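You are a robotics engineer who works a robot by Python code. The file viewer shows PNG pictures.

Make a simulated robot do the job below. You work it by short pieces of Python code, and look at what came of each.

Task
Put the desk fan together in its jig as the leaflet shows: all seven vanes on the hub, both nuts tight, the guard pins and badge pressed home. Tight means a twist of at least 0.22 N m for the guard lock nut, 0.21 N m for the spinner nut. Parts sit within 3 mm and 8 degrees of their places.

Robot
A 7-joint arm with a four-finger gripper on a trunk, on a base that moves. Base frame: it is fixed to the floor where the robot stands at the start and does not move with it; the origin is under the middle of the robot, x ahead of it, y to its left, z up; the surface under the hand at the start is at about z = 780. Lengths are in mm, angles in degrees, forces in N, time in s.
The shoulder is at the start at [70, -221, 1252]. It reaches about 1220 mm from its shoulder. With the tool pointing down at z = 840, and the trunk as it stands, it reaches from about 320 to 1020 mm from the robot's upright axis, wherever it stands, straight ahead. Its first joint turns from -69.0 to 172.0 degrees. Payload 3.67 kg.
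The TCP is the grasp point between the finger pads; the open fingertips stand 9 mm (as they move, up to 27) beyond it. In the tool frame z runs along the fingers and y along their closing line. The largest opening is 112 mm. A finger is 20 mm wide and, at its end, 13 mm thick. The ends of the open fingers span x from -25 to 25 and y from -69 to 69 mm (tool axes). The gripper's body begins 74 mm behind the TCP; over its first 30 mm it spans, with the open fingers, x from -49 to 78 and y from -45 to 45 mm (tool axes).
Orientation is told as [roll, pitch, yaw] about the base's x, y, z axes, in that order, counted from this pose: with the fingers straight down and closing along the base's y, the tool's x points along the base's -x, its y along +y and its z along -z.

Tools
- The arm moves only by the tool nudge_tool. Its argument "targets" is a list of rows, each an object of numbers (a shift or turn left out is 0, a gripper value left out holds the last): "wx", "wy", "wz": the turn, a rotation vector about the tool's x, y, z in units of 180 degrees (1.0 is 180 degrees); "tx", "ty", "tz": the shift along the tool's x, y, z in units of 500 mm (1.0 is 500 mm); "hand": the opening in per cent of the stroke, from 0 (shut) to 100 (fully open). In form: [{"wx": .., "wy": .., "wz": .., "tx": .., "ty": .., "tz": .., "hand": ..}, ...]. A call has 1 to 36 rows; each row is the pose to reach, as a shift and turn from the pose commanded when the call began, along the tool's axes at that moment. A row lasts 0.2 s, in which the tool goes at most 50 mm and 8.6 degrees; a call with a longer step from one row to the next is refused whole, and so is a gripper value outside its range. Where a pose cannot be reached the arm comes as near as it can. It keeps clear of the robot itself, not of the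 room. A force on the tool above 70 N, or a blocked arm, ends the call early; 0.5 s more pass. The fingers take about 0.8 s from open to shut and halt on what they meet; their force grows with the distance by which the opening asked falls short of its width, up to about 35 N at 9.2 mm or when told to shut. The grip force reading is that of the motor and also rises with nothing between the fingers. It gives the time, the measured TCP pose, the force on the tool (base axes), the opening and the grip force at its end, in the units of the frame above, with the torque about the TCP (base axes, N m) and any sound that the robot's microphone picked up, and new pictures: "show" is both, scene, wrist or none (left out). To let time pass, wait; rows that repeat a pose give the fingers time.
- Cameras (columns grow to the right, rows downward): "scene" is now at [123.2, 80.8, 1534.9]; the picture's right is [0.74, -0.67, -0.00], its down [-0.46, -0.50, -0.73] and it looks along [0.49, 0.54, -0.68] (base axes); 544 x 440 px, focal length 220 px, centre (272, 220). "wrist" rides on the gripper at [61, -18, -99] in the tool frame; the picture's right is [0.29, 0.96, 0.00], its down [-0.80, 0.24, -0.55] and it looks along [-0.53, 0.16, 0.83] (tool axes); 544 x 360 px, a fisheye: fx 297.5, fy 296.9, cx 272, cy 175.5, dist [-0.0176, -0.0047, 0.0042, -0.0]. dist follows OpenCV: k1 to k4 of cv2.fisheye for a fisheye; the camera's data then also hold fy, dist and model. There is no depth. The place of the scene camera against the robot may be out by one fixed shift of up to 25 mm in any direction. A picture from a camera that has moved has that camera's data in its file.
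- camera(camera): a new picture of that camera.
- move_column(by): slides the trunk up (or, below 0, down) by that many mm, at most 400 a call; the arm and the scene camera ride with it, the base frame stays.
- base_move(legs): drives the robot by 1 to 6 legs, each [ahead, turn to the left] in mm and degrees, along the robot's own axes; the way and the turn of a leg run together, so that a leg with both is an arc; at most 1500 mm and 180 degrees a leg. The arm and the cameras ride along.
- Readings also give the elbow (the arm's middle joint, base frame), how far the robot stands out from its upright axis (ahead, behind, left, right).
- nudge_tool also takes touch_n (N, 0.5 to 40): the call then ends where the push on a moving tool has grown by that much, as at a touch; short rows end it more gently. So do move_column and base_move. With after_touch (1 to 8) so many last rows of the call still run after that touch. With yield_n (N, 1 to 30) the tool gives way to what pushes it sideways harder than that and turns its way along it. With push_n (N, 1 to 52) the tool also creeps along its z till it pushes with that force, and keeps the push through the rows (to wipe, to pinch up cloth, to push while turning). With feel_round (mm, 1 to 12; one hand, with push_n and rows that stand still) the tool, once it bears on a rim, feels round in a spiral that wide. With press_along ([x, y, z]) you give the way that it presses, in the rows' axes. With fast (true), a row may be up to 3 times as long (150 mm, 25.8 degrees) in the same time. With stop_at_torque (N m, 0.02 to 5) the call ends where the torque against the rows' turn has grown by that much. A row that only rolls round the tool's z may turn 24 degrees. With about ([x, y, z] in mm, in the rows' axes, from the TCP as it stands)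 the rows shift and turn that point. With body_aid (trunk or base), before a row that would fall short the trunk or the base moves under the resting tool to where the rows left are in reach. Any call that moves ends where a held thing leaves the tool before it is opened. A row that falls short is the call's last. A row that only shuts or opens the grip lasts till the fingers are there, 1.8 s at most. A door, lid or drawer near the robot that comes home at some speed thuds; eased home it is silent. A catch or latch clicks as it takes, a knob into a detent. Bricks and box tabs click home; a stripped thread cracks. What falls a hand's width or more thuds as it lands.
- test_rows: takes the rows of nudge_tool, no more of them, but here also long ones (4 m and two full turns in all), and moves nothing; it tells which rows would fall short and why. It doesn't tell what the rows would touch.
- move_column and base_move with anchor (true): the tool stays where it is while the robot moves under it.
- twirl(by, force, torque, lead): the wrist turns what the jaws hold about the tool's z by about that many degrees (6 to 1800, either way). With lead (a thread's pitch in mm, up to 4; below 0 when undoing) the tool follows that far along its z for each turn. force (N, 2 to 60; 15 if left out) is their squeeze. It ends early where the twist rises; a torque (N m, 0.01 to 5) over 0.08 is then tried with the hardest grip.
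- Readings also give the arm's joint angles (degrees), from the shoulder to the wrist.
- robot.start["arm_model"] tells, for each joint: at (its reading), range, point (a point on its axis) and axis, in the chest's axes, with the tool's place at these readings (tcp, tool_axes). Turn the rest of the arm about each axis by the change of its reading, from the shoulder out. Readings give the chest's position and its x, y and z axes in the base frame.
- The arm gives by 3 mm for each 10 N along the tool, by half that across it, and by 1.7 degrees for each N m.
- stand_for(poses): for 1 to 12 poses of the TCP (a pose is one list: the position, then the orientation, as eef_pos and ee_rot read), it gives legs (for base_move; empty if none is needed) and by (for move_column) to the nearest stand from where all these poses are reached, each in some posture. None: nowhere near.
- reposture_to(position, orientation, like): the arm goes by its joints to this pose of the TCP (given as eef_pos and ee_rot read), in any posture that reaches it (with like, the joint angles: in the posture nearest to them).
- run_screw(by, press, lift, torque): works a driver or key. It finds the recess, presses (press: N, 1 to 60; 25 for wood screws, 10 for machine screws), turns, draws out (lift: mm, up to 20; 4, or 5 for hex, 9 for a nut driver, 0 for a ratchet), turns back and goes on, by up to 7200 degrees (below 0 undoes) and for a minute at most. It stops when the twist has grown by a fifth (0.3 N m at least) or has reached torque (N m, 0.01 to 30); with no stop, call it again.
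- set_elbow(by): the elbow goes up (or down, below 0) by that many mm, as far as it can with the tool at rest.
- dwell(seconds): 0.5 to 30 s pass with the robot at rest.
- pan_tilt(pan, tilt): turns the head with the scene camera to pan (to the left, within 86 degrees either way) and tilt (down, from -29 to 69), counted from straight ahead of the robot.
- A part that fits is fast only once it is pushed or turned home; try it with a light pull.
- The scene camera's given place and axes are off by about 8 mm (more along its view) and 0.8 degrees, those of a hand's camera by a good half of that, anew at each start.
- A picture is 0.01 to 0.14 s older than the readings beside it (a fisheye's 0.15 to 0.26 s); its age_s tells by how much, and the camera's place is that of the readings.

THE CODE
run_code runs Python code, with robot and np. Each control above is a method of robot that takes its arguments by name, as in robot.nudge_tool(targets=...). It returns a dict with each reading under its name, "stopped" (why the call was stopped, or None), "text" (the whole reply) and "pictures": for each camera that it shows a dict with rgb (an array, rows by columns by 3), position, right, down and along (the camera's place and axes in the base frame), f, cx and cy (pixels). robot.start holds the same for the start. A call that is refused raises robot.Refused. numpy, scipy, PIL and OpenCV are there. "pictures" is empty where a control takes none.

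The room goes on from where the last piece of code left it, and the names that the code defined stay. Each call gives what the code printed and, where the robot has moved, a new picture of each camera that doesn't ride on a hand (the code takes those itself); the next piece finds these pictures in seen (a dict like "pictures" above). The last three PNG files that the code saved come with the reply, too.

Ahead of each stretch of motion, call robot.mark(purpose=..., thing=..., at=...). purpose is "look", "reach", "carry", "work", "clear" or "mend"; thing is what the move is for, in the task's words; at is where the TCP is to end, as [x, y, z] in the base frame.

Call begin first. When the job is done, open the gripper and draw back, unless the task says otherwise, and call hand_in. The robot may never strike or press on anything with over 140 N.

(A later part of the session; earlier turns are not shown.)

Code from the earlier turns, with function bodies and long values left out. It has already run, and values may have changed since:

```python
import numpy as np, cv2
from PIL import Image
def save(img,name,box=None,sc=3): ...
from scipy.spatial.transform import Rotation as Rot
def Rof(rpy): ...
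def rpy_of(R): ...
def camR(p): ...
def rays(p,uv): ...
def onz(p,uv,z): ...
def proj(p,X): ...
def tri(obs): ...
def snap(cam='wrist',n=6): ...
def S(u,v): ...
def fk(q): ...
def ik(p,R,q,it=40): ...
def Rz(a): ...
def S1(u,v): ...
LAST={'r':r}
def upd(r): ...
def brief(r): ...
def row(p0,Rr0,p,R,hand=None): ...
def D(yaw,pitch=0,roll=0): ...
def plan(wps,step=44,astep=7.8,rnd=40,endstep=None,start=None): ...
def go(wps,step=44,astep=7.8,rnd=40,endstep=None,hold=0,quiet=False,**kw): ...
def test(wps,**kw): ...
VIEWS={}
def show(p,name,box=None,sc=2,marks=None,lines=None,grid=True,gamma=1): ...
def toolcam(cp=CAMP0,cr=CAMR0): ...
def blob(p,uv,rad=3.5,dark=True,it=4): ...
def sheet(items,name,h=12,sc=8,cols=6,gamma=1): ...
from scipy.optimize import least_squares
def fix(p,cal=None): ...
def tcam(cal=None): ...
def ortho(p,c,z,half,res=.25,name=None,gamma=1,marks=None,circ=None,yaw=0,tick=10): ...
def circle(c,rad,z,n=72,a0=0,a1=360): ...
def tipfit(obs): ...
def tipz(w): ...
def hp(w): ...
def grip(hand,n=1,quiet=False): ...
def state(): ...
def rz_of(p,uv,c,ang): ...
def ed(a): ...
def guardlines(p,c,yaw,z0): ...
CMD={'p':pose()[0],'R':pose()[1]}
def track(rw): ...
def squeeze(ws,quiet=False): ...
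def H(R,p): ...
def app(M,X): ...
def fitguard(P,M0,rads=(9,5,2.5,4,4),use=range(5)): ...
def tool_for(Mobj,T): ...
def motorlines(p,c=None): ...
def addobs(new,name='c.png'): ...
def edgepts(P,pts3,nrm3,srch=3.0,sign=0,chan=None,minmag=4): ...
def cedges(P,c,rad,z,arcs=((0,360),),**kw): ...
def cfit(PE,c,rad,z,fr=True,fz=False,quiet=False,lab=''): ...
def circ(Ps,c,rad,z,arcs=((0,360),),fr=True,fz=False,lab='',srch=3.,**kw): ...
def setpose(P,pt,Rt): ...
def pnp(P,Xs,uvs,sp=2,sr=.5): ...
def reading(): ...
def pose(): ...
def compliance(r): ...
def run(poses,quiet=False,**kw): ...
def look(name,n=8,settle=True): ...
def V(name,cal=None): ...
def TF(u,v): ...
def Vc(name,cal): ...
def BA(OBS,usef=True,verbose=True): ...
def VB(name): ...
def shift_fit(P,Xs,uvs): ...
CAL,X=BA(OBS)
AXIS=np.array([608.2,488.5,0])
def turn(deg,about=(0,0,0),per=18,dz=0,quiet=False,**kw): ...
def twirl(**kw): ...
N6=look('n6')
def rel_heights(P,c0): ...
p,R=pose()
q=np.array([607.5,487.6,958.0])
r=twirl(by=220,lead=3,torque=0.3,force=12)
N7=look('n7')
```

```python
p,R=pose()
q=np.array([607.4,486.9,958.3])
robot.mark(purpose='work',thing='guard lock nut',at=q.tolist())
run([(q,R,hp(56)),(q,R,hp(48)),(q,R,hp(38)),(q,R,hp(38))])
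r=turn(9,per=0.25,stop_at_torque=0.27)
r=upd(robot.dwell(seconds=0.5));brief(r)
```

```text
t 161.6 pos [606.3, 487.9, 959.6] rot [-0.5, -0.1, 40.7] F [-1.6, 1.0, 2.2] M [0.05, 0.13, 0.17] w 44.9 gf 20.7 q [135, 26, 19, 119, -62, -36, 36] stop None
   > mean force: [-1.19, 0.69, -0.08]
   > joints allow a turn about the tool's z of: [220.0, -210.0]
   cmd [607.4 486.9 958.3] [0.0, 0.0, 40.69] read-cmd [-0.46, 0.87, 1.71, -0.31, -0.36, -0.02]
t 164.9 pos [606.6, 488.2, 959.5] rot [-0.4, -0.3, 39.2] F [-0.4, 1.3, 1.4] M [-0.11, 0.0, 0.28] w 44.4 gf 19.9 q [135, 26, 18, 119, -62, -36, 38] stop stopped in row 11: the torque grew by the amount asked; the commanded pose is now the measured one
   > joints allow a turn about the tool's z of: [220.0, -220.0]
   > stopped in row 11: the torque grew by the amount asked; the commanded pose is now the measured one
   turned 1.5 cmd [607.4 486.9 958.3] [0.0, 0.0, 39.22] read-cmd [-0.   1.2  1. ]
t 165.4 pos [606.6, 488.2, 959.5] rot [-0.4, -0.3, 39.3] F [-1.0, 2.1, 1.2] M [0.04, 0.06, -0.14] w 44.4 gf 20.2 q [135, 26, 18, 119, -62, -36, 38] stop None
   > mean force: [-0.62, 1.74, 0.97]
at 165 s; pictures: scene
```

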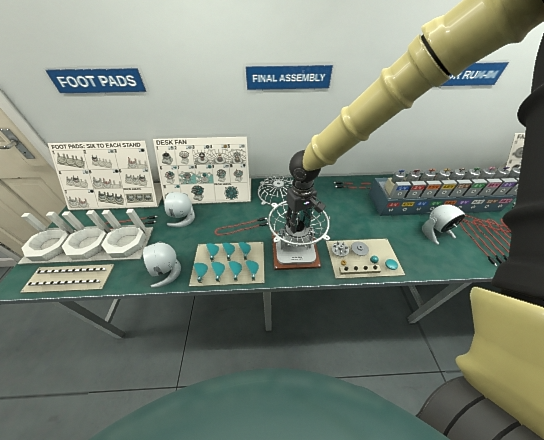

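```python
r=upd(robot.dwell(seconds=0.5));print(r['moment'])
def reanchor(xy=True):
    p,R=reading(); CMD['p']=p if xy else np.r_[CMD['p'][:2],p[2]]; CMD['R']=R if xy else CMD['R']
reanchor(); CMD['p'][:2]=(CMD['p'][:2]+[607.4,486.9])/2; print(CMD['p'],rpy_of(CMD['R']))
p,R=pose()
robot.mark(purpose='clear',thing='guard lock nut',at=[p[0],p[1],1030])
squeeze([56])
BR=np.array([583.0,296.7,0])
# spacer: 21 mm wide; pin rack 20 mm in front of it, hub 17 mm behind -> fingers close along the bench edge
wps=[(p+[0,0,72],D(36),hp(56)),((596,400,1035),D(25),hp(34)),(BR+[0,10,950],D(15),hp(34)),(BR+[0,0,870],D(15),hp(34))]
test(wps,rnd=25)
robot.mark(purpose='reach',thing='brass spacer',at=[BR[0],BR[1],870])
go(wps,rnd=25)
B1=look('b1')
show(B1,'a.png',lines=[proj(B1,circle(BR,10.5,792.6))])
ortho(B1,TF(-10,70),792.6,70,.14,'b.png',yaw=15,tick=10)
```

```text
[-0.12, -0.07, 0.19]
[607.4 487.5 959.3] [-0.4 -0.3 39.3]
t 166.6 pos [606.1, 488.2, 960.0] rot [-0.4, -0.3, 39.2] F [0.2, 0.4, 0.0] M [0.01, 0.03, 0.0] w 55.5 gf 0.1 q [135, 26, 18, 119, -62, -36, 38] stop None
   > mean force: [-0.17, 0.39, 0.11]
   > joints allow a turn about the tool's z of: [220.0, -220.0]
11 rows; every row is in reach
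t 169.5 pos [581.6, 295.8, 873.1] rot [0.9, 0.2, 14.4] F [2.8, -6.8, 7.3] M [0.44, 0.29, -0.36] w 37.6 gf 0.1 q [136, 33, -4, 126, -75, -20, 57] stop None
   > joints allow a turn about the tool's z of: [250.0, -230.0]
   cmd [583.  296.7 870. ] [0.0, 0.0, 15.0] read-cmd [-0.64, -1.17, 3.43, 0.82, 0.44, -0.63]
at 170 s; pictures: scene, a.png, b.png
```

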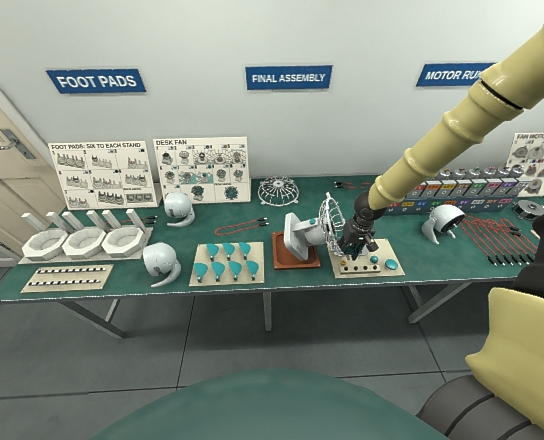

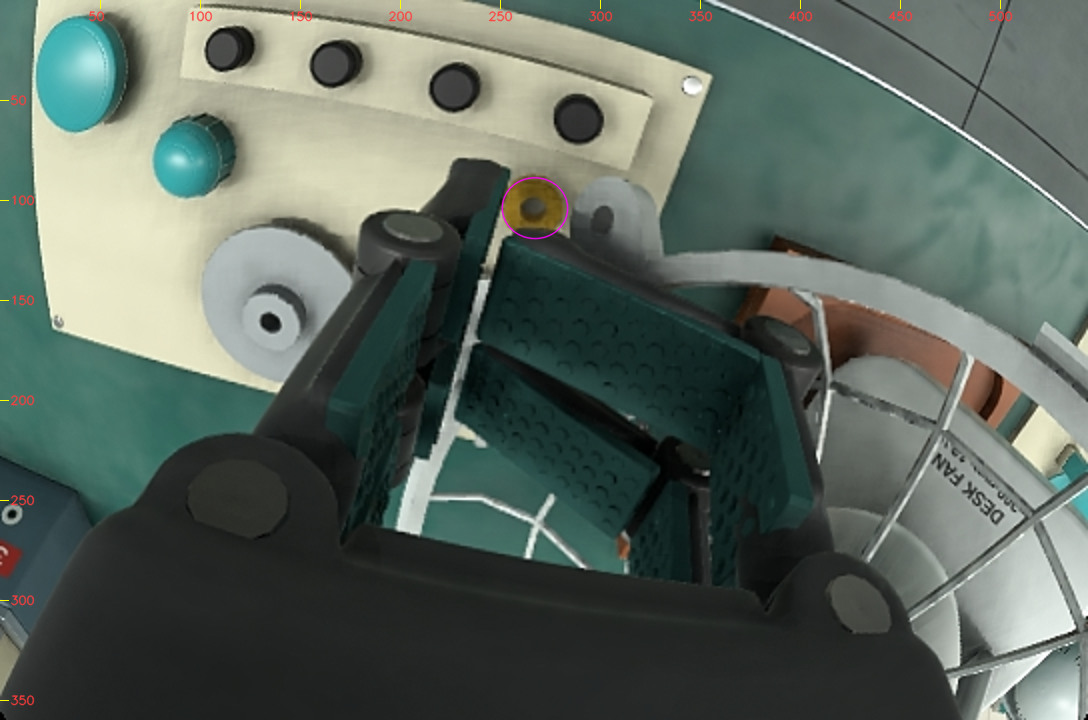

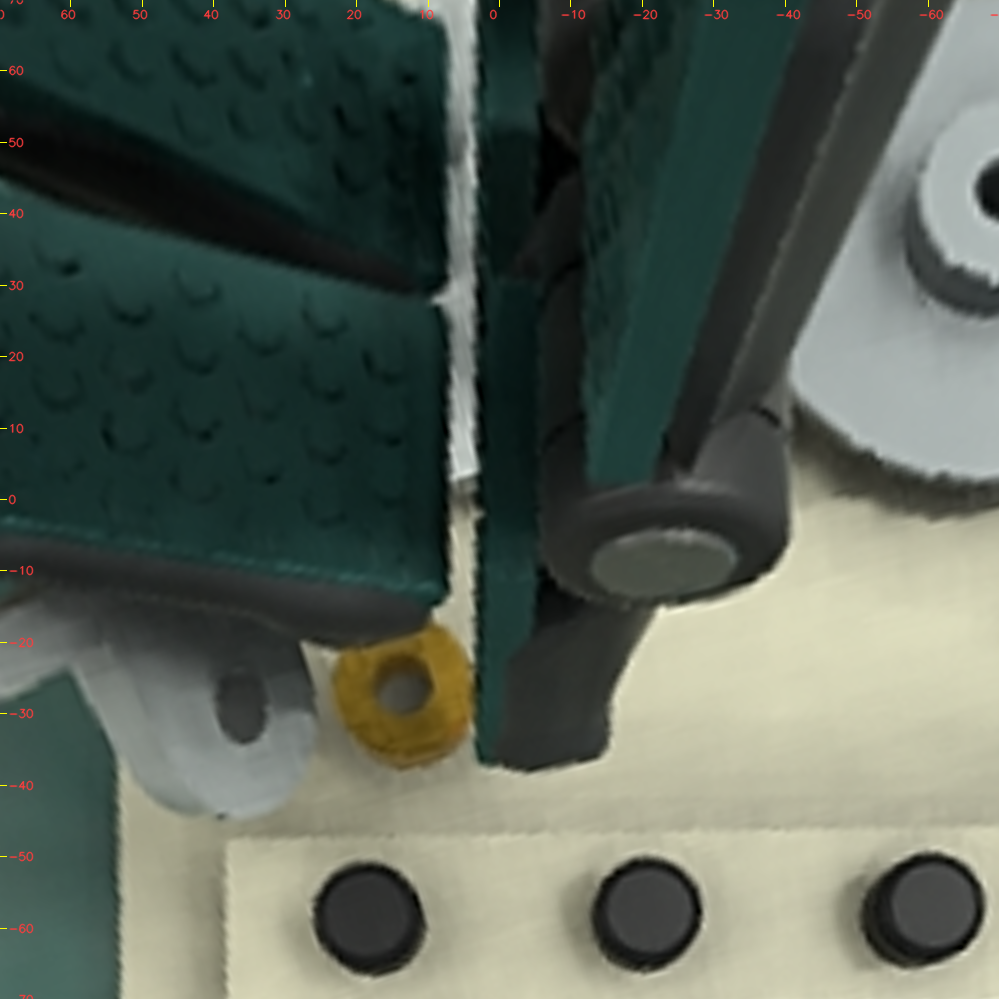

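```python
brief(LAST['r'])
r=upd(robot.dwell(seconds=1.0));brief(r)
ps3=snap('scene',8)
show(ps3,'a.png',(255,170,415,290),8,gamma=.8)
B2=look('b2',settle=False)
show(B2,'b.png',(200,60,544,360),3,gamma=.7)
```

```text
t 170.0 pos [581.7, 295.5, 872.8] rot [1.0, 0.3, 14.4] F [3.1, -7.9, 5.8] M [0.52, 0.3, -0.32] w 37.6 gf 0.7 q [136, 33, -4, 126, -75, -20, 57] stop None
   > mean force: [2.01, -7.21, 6.31]
t 171.0 pos [581.7, 295.4, 872.6] rot [1.0, 0.2, 14.3] F [2.3, -7.2, 7.1] M [0.54, 0.31, -0.33] w 37.6 gf 0.2 q [136, 33, -4, 126, -75, -20, 57] stop None
   > mean force: [2.28, -6.89, 6.56]
at 171 s; pictures: scene, a.png, b.png
```

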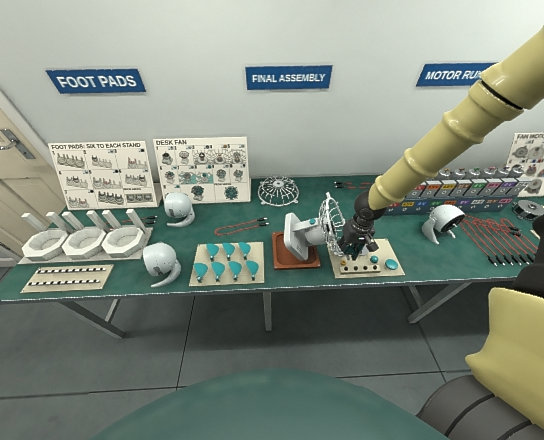

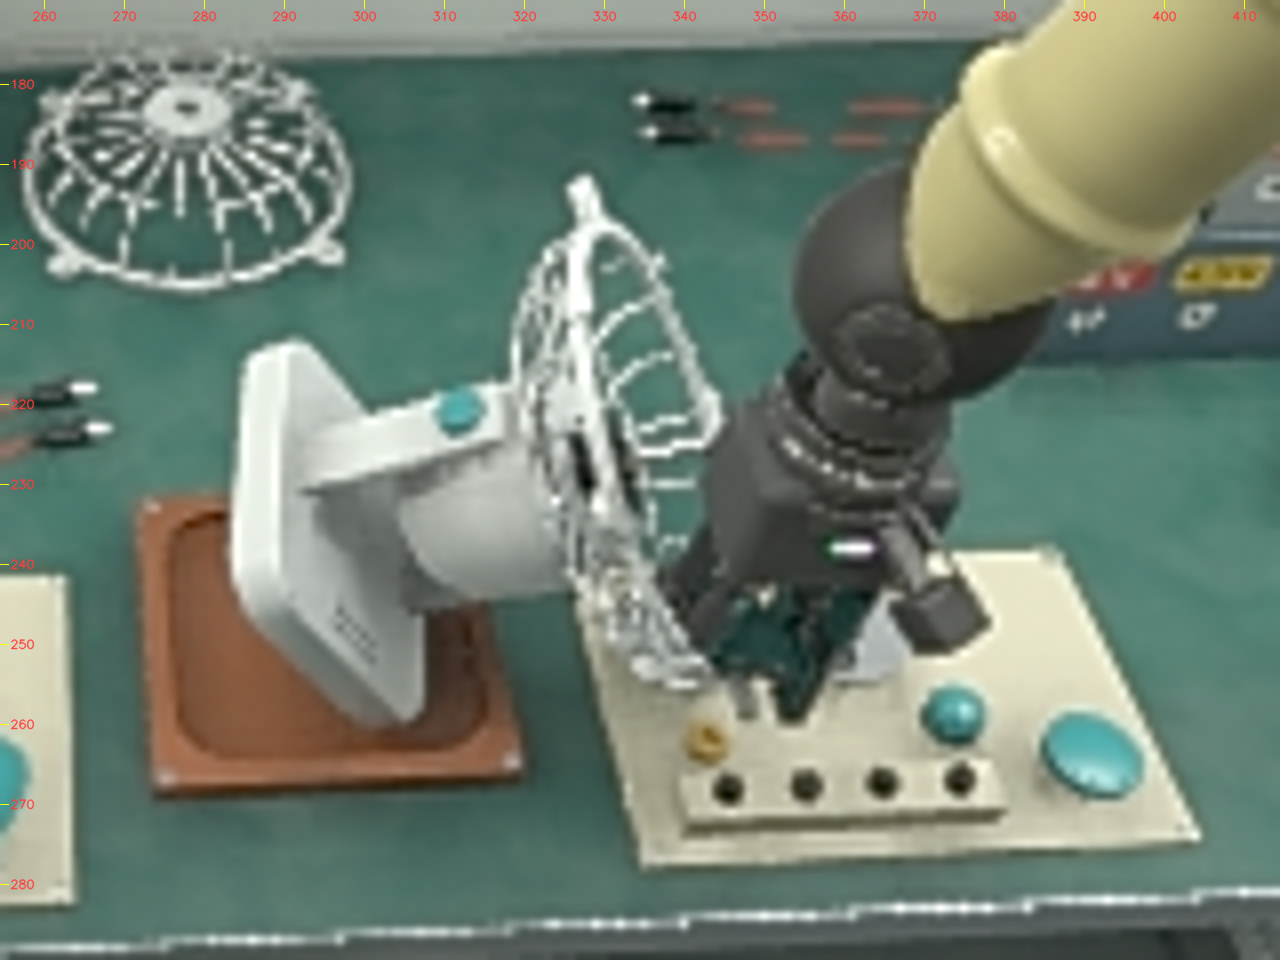

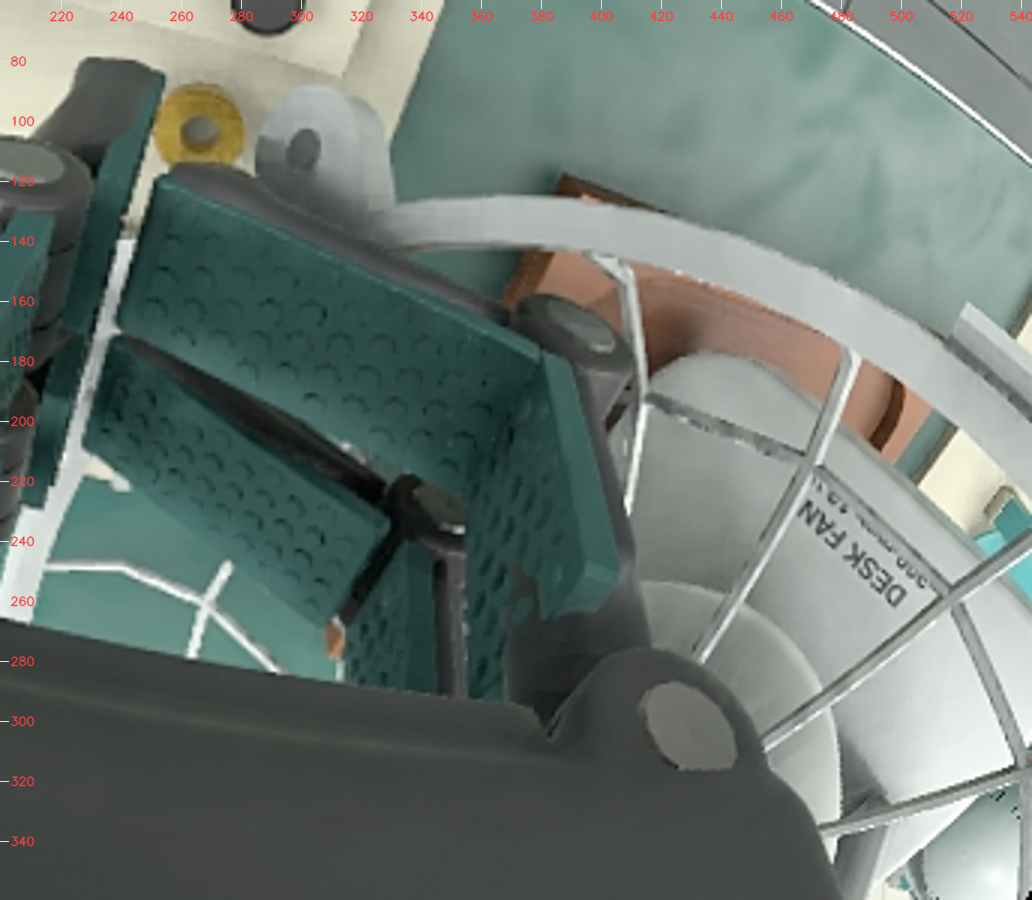

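```python
SL=[('jFL',(275.3,266.8)),('jFR',(318.5,264.6)),('brass',(342.7,261.7)),('fc',(277.7,183)),('fL',(262.3,202.3)),('fR',(295.3,200.7)),('tFL',(336.3,276.3)),('tFR',(402,273)),('vFR',(262,281))]
X['jBL']=X['jFL']+X['jBR']-X['jFR'];SL.append(('jBL',(273.6,232.9)))
def scal(p,x):
    Rc=Rot.from_rotvec(x[3:],degrees=True).as_matrix()@camR(p);q=dict(p);q.update(position=np.array(p['position'])+x[:3],right=Rc[:,0],down=Rc[:,1],along=Rc[:,2]);return q
s=least_squares(lambda x:np.r_[np.ravel([proj(scal(ps3,x),X[k])-uv for k,uv in SL])/.3,x[:3]/15,x[3:]/.8],np.zeros(6),loss='soft_l1');print(s.x,s.fun*.3)
SCAL=s.x;S3=scal(ps3,SCAL);SFIX={k:S3[k] for k in('position','right','down','along')}
def scene(n=6):
    p=snap('scene',n);return scal(p,SCAL)
B2=fix(VIEWS['b2'])
def fp(r,a,z): return np.r_[r*ed(a)[:2],z]
Z0=921.3
WP=[(fp(114,225,41),(301,109.5)),(fp(97.5,207,17),(409,150.5)),(fp(83,207,5.5),(413.5,192)),(fp(83,189,5.5),(469,214.5)),(fp(83,171,5.5),(514,256)),(fp(83,153,5.5),(541,314))]
SP=[(fp(114,135,38),(327.3,194)),(fp(114,45,38),(343,221.5))]
def fanM(x):
    piv=np.array([608,488,783.])-70*ed(105)
    Rr=Rot.from_rotvec(x[3:],degrees=True).as_matrix()
    return H(Rr@Rz(15),Rr@(np.array([608,488,Z0])-piv)+piv+x[:3])
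for sp in (SP,[(fp(114,135,38),(343,221.5))],[(fp(114,45,38),(327.3,194))],[]):
    f=lambda x:np.r_[np.ravel([proj(B2,app(fanM(x),a))-uv for a,uv in WP])/1,np.ravel([proj(S3,app(fanM(x),a))-uv for a,uv in sp])/.7]
    s=least_squares(f,np.r_[0,0,0,65*ed(15)]);print(s.x,np.linalg.norm(s.x[3:]),s.fun)
FX=s.x;MF=fanM(FX)
def fanlines(P,M):
    L=[circle((0,0),103.5,41),circle((0,0),83,5.5),circle((0,0),42.6,3),circle((0,0),23.5,17),np.array([[0,0,-138.],[0,0,67]])]
    L+=[circle(fp(114,45+90*k,0),9,41,12) for k in range(4)]
    b=np.array([[-80,-70],[60,-70],[60,70],[-80,70],[-80,-70]],float);L+=[np.c_[b,np.full(5,-138.)]]
    return [proj(P,app(M,l)) for l in L]
show(S3,'a.png',(255,170,415,290),8,gamma=.8,lines=fanlines(S3,MF))
```

```text
[13.6 -2.4  5.3 -0.  -0.1 -0.4] [ 0.  -0.1 -0.   0.2  0.2  0.2 -0.  -0.2  0.2  0.1  0.1  0.1  0.1 -0.3 -0.1 -0.1 -0.1  0.  -0.8 -0.1  0.3 -0.   0.1 -0.  -0.1 -0.2]
[-25.5  40.1  -2.5  55.3  14.9  -6. ] 57.62307368093526 [  0.1  -4.9   1.5  -0.1   2.2  -6.4   1.2  -0.6  -0.9   6.6  -8.6   6.4   5.1  52.5 -27.1 -34.4]
[-23.8  58.8  17.7  63.7  13.7  -1.2] 65.18032350998112 [ 1.8  2.4 -3.7 -0.2  1.6 -4.3 -0.7 -3.7  1.2  1.9 -0.6  6.4 -9.2 16.3]
[-2.2 40.7  8.8 57.5  6.2 -4.9] 58.04567629324308 [ 0.2 -0.3 -0.7  2.5 -0.5 -1.2  0.2 -1.2  1.7  0.9 -0.7 -0.4  1.   1.8]
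[-0.8 41.5 10.6 58.2  5.6 -4.9] 58.690642061243764 [ 0.6 -0.6 -0.9  2.3 -0.7 -1.  -0.1 -1.3  1.6  0.8 -0.5 -0.2]
at 171 s; pictures: a.png
```

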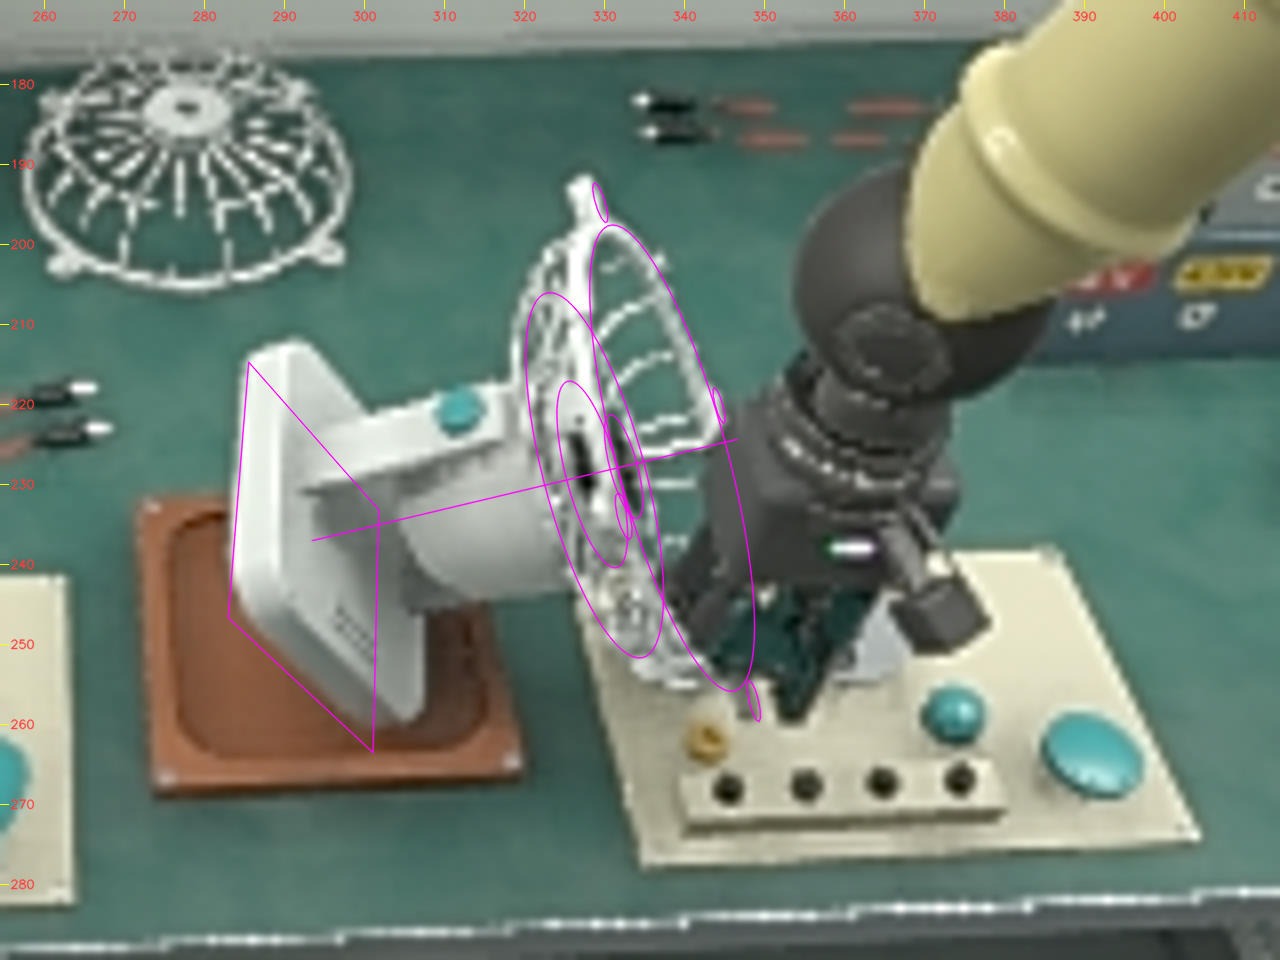

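```python
B2=fix(VIEWS['b2'])
WP=[(fp(114,225,41),(301,109.5)),(fp(97.5,207,17),(409,150.5)),(fp(83,207,5.5),(413.5,192)),(fp(83,189,5.5),(469,214.5)),(fp(83,171,5.5),(514,256)),(fp(83,153,5.5),(541,314))]
sp=[(fp(114,45,38),(327.3,194)),(fp(114,315,38),(343,221.5)),(fp(114,225,38),(348,257))]
f=lambda x:np.r_[np.ravel([proj(B2,app(fanM(x),a))-uv for a,uv in WP])/1,np.ravel([proj(S3,app(fanM(x),a))-uv for a,uv in sp])/.5]
s=least_squares(f,FX,loss='soft_l1');print(s.x,np.linalg.norm(s.x[3:]),s.fun)
FX=s.x;MF=fanM(FX)
Tinv=np.linalg.inv(H(B2['Rt'],B2['tcp']))
for a in range(225,316,9): print(a,'rim top outer',app(MF,fp(103.5,a,41)),'tool',app(Tinv@MF,fp(103.5,a,41)),app(Tinv@MF,fp(98.5,a,41)))
print('shaft',app(MF,[0,0,67]),app(Tinv@MF,[0,0,67]),'tab',app(Tinv@MF,fp(109,270,49)),'axis',MF[:3,2])
show(B2,'a.png',None,2,gamma=.7,lines=fanlines(B2,MF)+[proj(B2,app(MF,circle((0,0),98.5,41))),proj(B2,app(MF,circle((0,0),103.5,35)))])
im1=ortho(VB('w0'),(608.2,488.5),803,110,.36,None,yaw=15,tick=20);im2=ortho(VB('j1'),(608.2,488.5),803,110,.36,None,yaw=15,tick=20)
Image.fromarray(np.hstack([im1,im2])).save('b.png')
ortho(S3,(608.2,488.5),791,120,.3,'c.png',yaw=15,tick=20)
```

```text
[-4.  41.1  7.9 57.3  6.8 -4.8] 57.9281665529909 [ 0.2  0.1 -0.5  2.6 -0.2 -1.4  0.4 -1.1  1.7  1.2 -0.9 -0.2  0.4  2.7 -0.  -1.8  0.   0.3]
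225 rim top outer [561.1 299.5 878. ] tool [20.3 10.  -4.5] [16.8 11.5 -7.7]
234 rim top outer [574.8 295.5 870.1] tool [8.  2.6 3.2] [ 5.1  4.5 -0.4]
243 rim top outer [589.6 292.8 864.1] tool [-5.7 -3.8  9. ] [-8.  -1.6  5.1]
252 rim top outer [605.3 291.4 860.2] tool [-20.6  -9.1  12.8] [-22.1  -6.7   8.7]
261 rim top outer [621.4 291.4 858.3] tool [-36.2 -13.2  14.6] [-37.  -10.5  10.4]
270 rim top outer [637.6 292.7 858.5] tool [-52.3 -15.9  14.2] [-52.2 -13.1  10. ]
279 rim top outer [653.5 295.4 860.9] tool [-68.2 -17.1  11.7] [-67.4 -14.3   7.6]
288 rim top outer [668.6 299.4 865.4] tool [-83.8 -17.    7.1] [-82.3 -14.1   3.3]
297 rim top outer [682.6 304.5 871.9] tool [-98.6 -15.4   0.6] [-96.3 -12.6  -2.9]
306 rim top outer [695.1 310.6 880.2] tool [-112.3  -12.4   -7.7] [-109.3   -9.8  -10.8]
315 rim top outer [705.9 317.7 890.1] tool [-124.4   -8.   -17.6] [-120.9   -5.6  -20.2]
shaft [625.1 325.  959.5] [-47.7  20.3 -86.1] tab [-51.1 -25.5  14.4] axis [ 0.1 -0.8  0.5]
at 171 s; pictures: a.png, b.png, c.png
```

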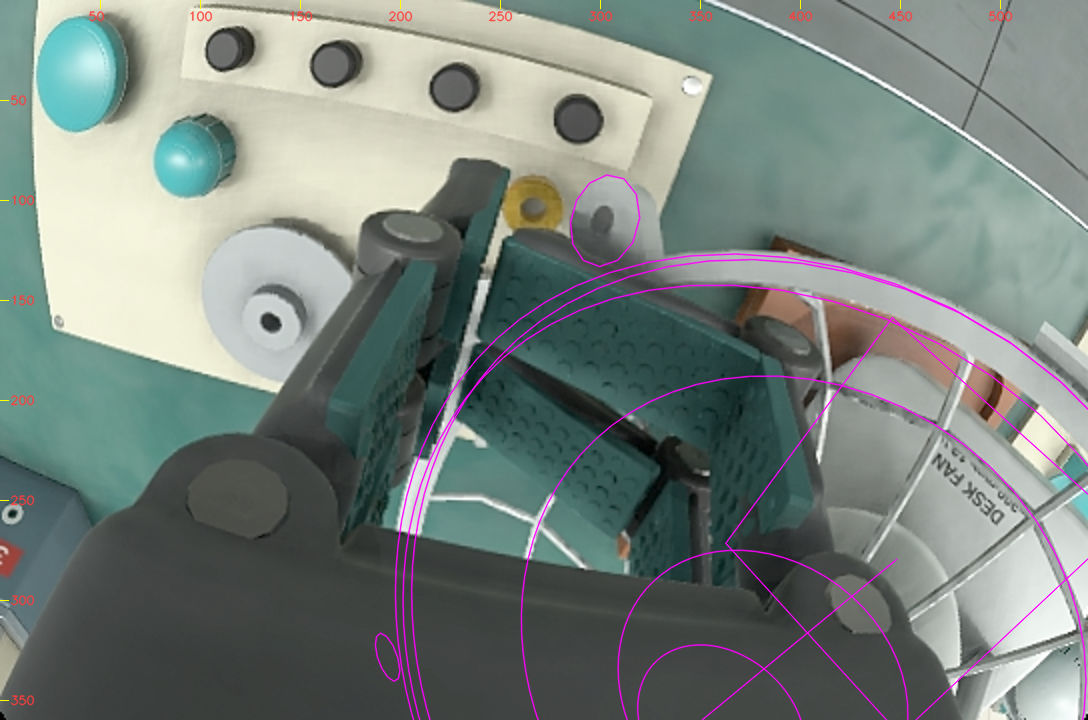

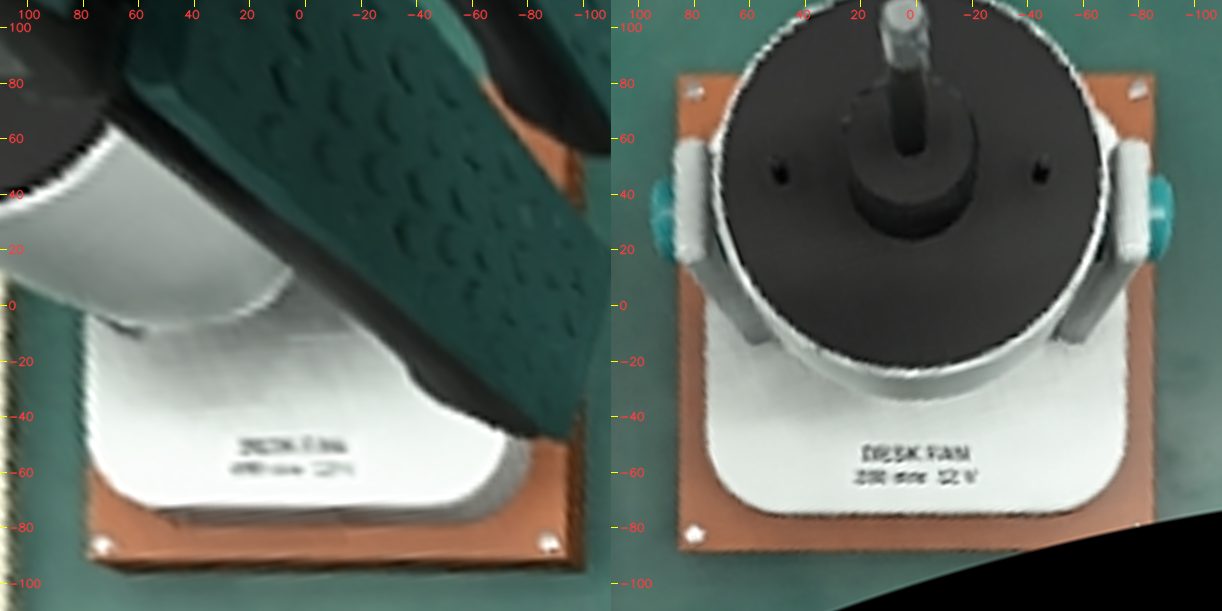

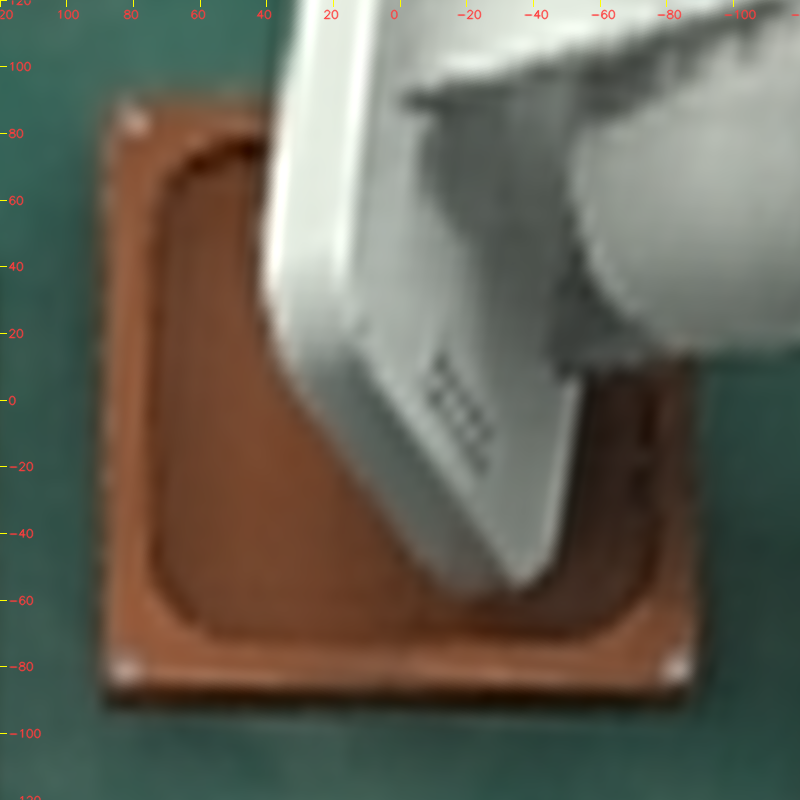

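```python
PIV=app(MF,[0,-73.5,-135.5]);EDG=MF[:3,0].copy();print(PIV,EDG,[app(MF,[x,-73.5,-135.5]) for x in(-45,45)])
EDG[2]=0;EDG/=np.linalg.norm(EDG);PIV[2]=787
P0f,R0f=pose()
def swing(a):
    Rr=Rot.from_rotvec(-np.radians(a)*EDG).as_matrix();return (PIV+Rr@(P0f-PIV),Rr@R0f)
pe,Re=swing(56);print(pe,rpy_of(Re),Re[:,2])
print(robot.test_rows(targets=[row(P0f,R0f,*swing(a)) for a in np.arange(4,57,4)])['text'])
robot.mark(purpose='mend',thing='desk fan',at=pe.tolist())
run([swing(a) for a in np.arange(1.6,16.1,1.6)],touch_n=14)
B3=look('b3');brief(LAST['r'])
S4=scene();show(S4,'a.png',(255,170,415,290),6,gamma=.8);show(B3,'b.png',gamma=.7)
```

```text
[622.8 457.3 789.5] [1.  0.1 0.1] [array([578.3, 451.7, 785.8]), array([667.3, 462.8, 793.2])]
[566.  432.5 961.4] [-55.7   6.5  11.6] [ 0.1 -0.8 -0.6]
every row is in reach
t 173.4 pos [578.3, 324.6, 912.1] rot [-15.0, 2.4, 13.9] F [1.9, -6.3, 11.0] M [0.37, 0.32, -0.25] w 37.0 gf 0.1 q [137, 18, -1, 126, -71, -30, 66] stop None
   > joints allow a turn about the tool's z of: [210.0, -240.0]
   cmd [579.4 325.3 909.3] [-15.86, 2.16, 14.7] read-cmd [-0.55, -1.18, 2.83, 0.67, 0.34, -0.84]
t 173.9 pos [578.5, 324.3, 911.8] rot [-14.9, 2.4, 13.9] F [1.9, -6.8, 12.1] M [0.42, 0.3, -0.23] w 37.0 gf 0.0 q [137, 18, -1, 126, -71, -30, 66] stop None
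   > mean force: [2.46, -5.91, 10.92]
at 174 s; pictures: scene, a.png, b.png
```

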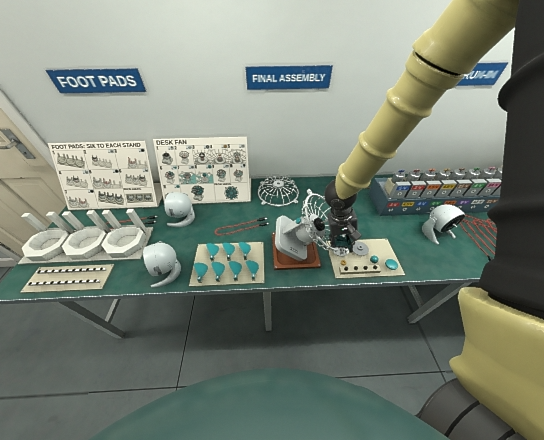

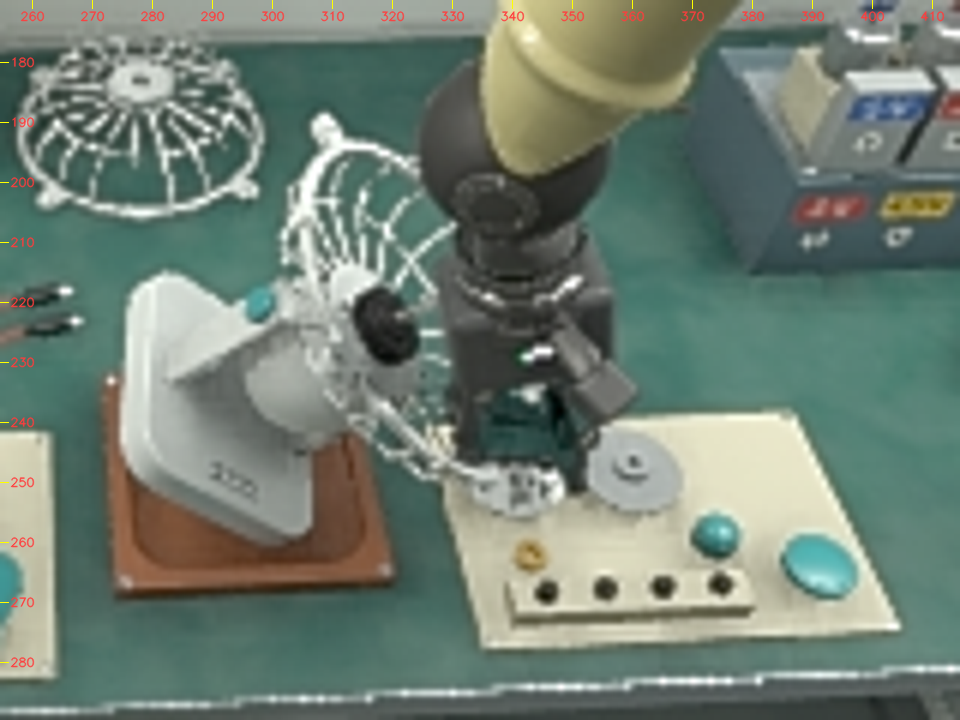

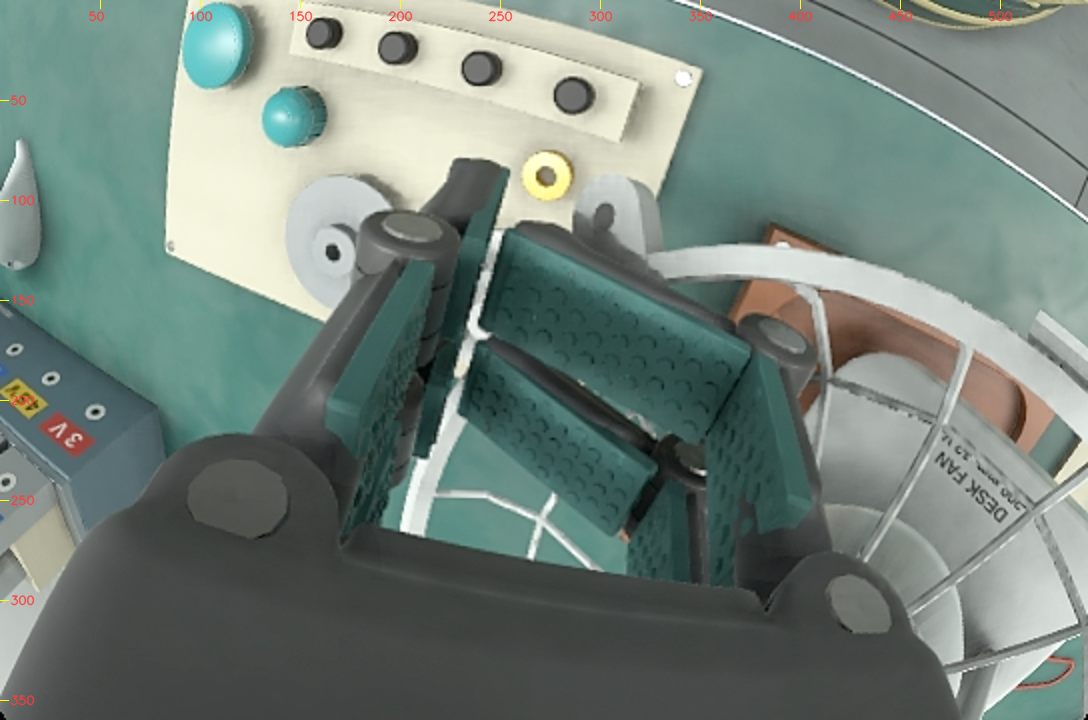

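```python
def swing(a):
    Rr=Rot.from_rotvec(-np.radians(a)*EDG).as_matrix();return (PIV+Rr@(P0f-PIV)+[0,0,max(0,a-16)*0.06],Rr@R0f)
run([swing(a) for a in np.arange(17.6,38.5,1.6)],touch_n=14)
B4=look('b4');brief(LAST['r'])
S4=scene();show(S4,'a.png',(245,170,405,290),6,gamma=.8);show(B4,'b.png',gamma=.7)
```

```text
t 177.2 pos [572.0, 380.3, 953.1] rot [-37.6, 4.5, 13.0] F [2.2, 1.1, 12.6] M [0.38, 0.07, -0.15] w 37.0 gf 0.1 q [134, 2, 6, 122, -61, -48, 70] stop None
   > joints allow a turn about the tool's z of: [90.0, -250.0]
   cmd [572.4 381.  949.3] [-38.14, 4.87, 13.32] read-cmd [0.4, -0.6, 3.62, 0.67, -0.2, -0.31]
t 177.9 pos [572.0, 379.9, 952.9] rot [-37.5, 4.4, 13.0] F [1.9, 0.8, 12.0] M [0.34, 0.09, -0.19] w 37.0 gf 0.1 q [134, 2, 6, 122, -61, -48, 69] stop None
   > mean force: [2.44, 0.83, 12.03]
at 178 s; pictures: scene, a.png, b.png
```

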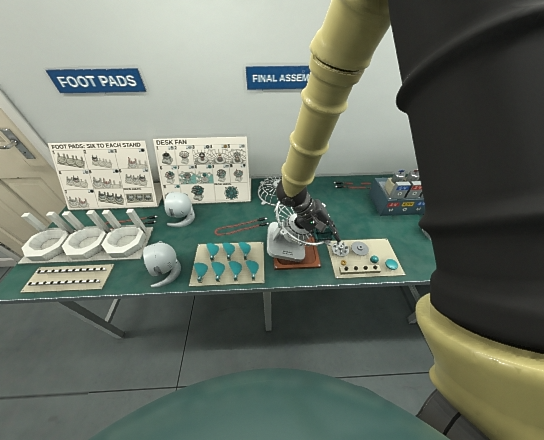

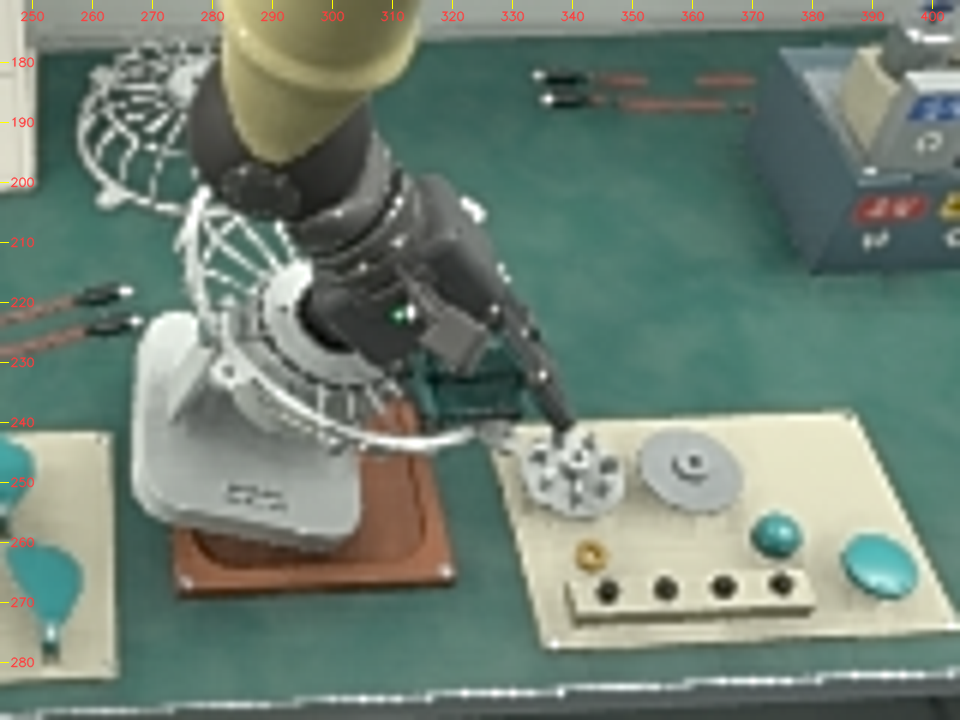

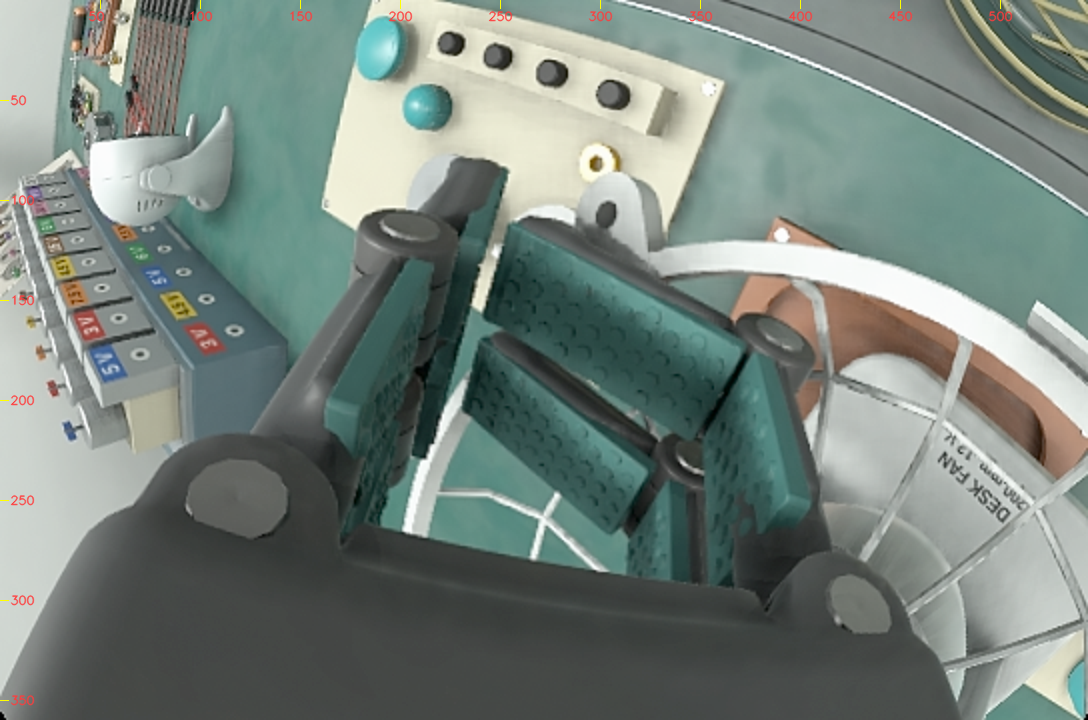

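```python
run([swing(a) for a in np.arange(40,54.5,1.6)],touch_n=10)
B5=look('b5');brief(LAST['r'])
S4=scene();show(S4,'a.png',(235,170,395,290),6,gamma=.8);show(B5,'b.png',gamma=.7)
```

```text
t 180.4 pos [567.5, 428.7, 965.9] rot [-53.5, 6.1, 11.3] F [3.1, -1.8, 12.5] M [0.42, 0.07, -0.22] w 35.4 gf 0.0 q [130, -7, 10, 115, -54, -64, 70] stop None
   > joints allow a turn about the tool's z of: [50.0, -250.0]
   cmd [566.6 427.7 963.1] [-54.14, 6.38, 11.74] read-cmd [1.43, 0.48, 3.73, 0.64, -0.12, -0.45]
t 180.9 pos [567.5, 428.9, 966.0] rot [-53.6, 6.3, 11.3] F [1.5, 0.3, 13.7] M [0.41, 0.1, -0.23] w 35.4 gf 0.1 q [130, -7, 10, 115, -54, -64, 70] stop None
   > mean force: [2.14, -1.1, 14.17]
at 181 s; pictures: scene, a.png, b.png
```

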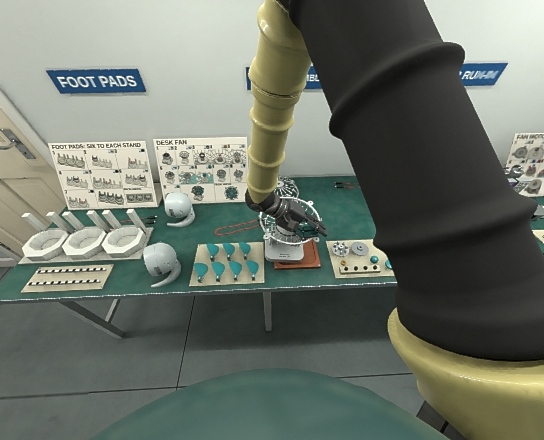

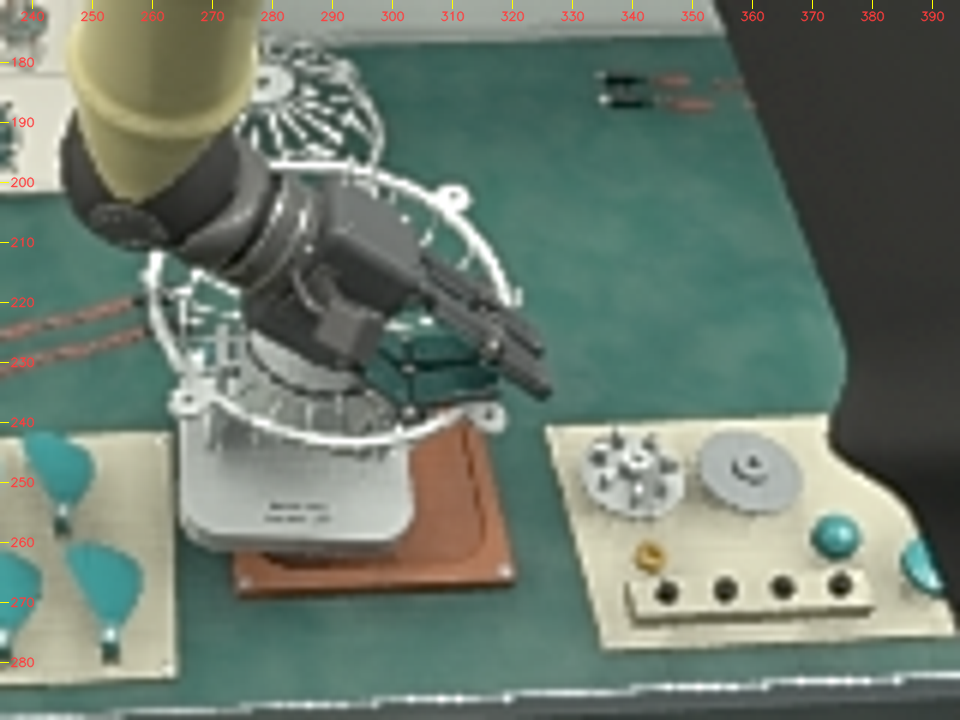

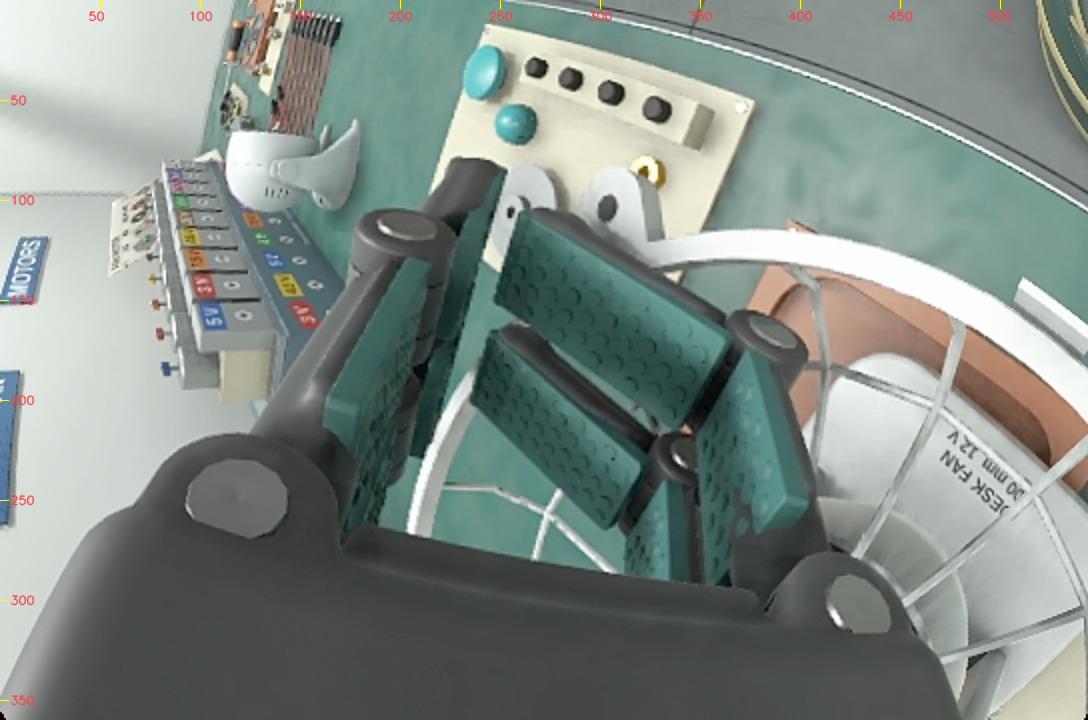

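```python
p,R=pose()
robot.mark(purpose='mend',thing='desk fan',at=(p+[0,0,65]).tolist())
run([(p+[0,0,z],R) for z in (2,5,8,12,16,21,27,34,42,51,60,65)])
B6=look('b6');brief(LAST['r'])
S4=scene();show(S4,'a.png',(235,170,395,290),6,gamma=.8);show(B6,'b.png',gamma=.7)
```

```text
t 183.8 pos [567.8, 428.9, 1027.8] rot [-54.0, 6.4, 11.7] F [0.6, -1.4, 0.3] M [0.03, 0.0, 0.01] w 33.2 gf 0.0 q [136, -6, 11, 117, -53, -67, 66] stop None
   > joints allow a turn about the tool's z of: [40.0, -250.0]
   cmd [ 566.6  427.7 1028.1] [-54.14, 6.38, 11.74] read-cmd [1.12, 1.5, 0.31, 0.12, 0.11, -0.05]
t 184.3 pos [567.7, 428.9, 1027.8] rot [-54.0, 6.4, 11.7] F [-0.6, -0.4, 0.8] M [-0.03, 0.01, 0.02] w 33.2 gf 0.0 q [136, -6, 11, 117, -53, -67, 66] stop None
   > mean force: [-0.14, 0.02, 0.0]
at 184 s; pictures: scene, a.png, b.png
```

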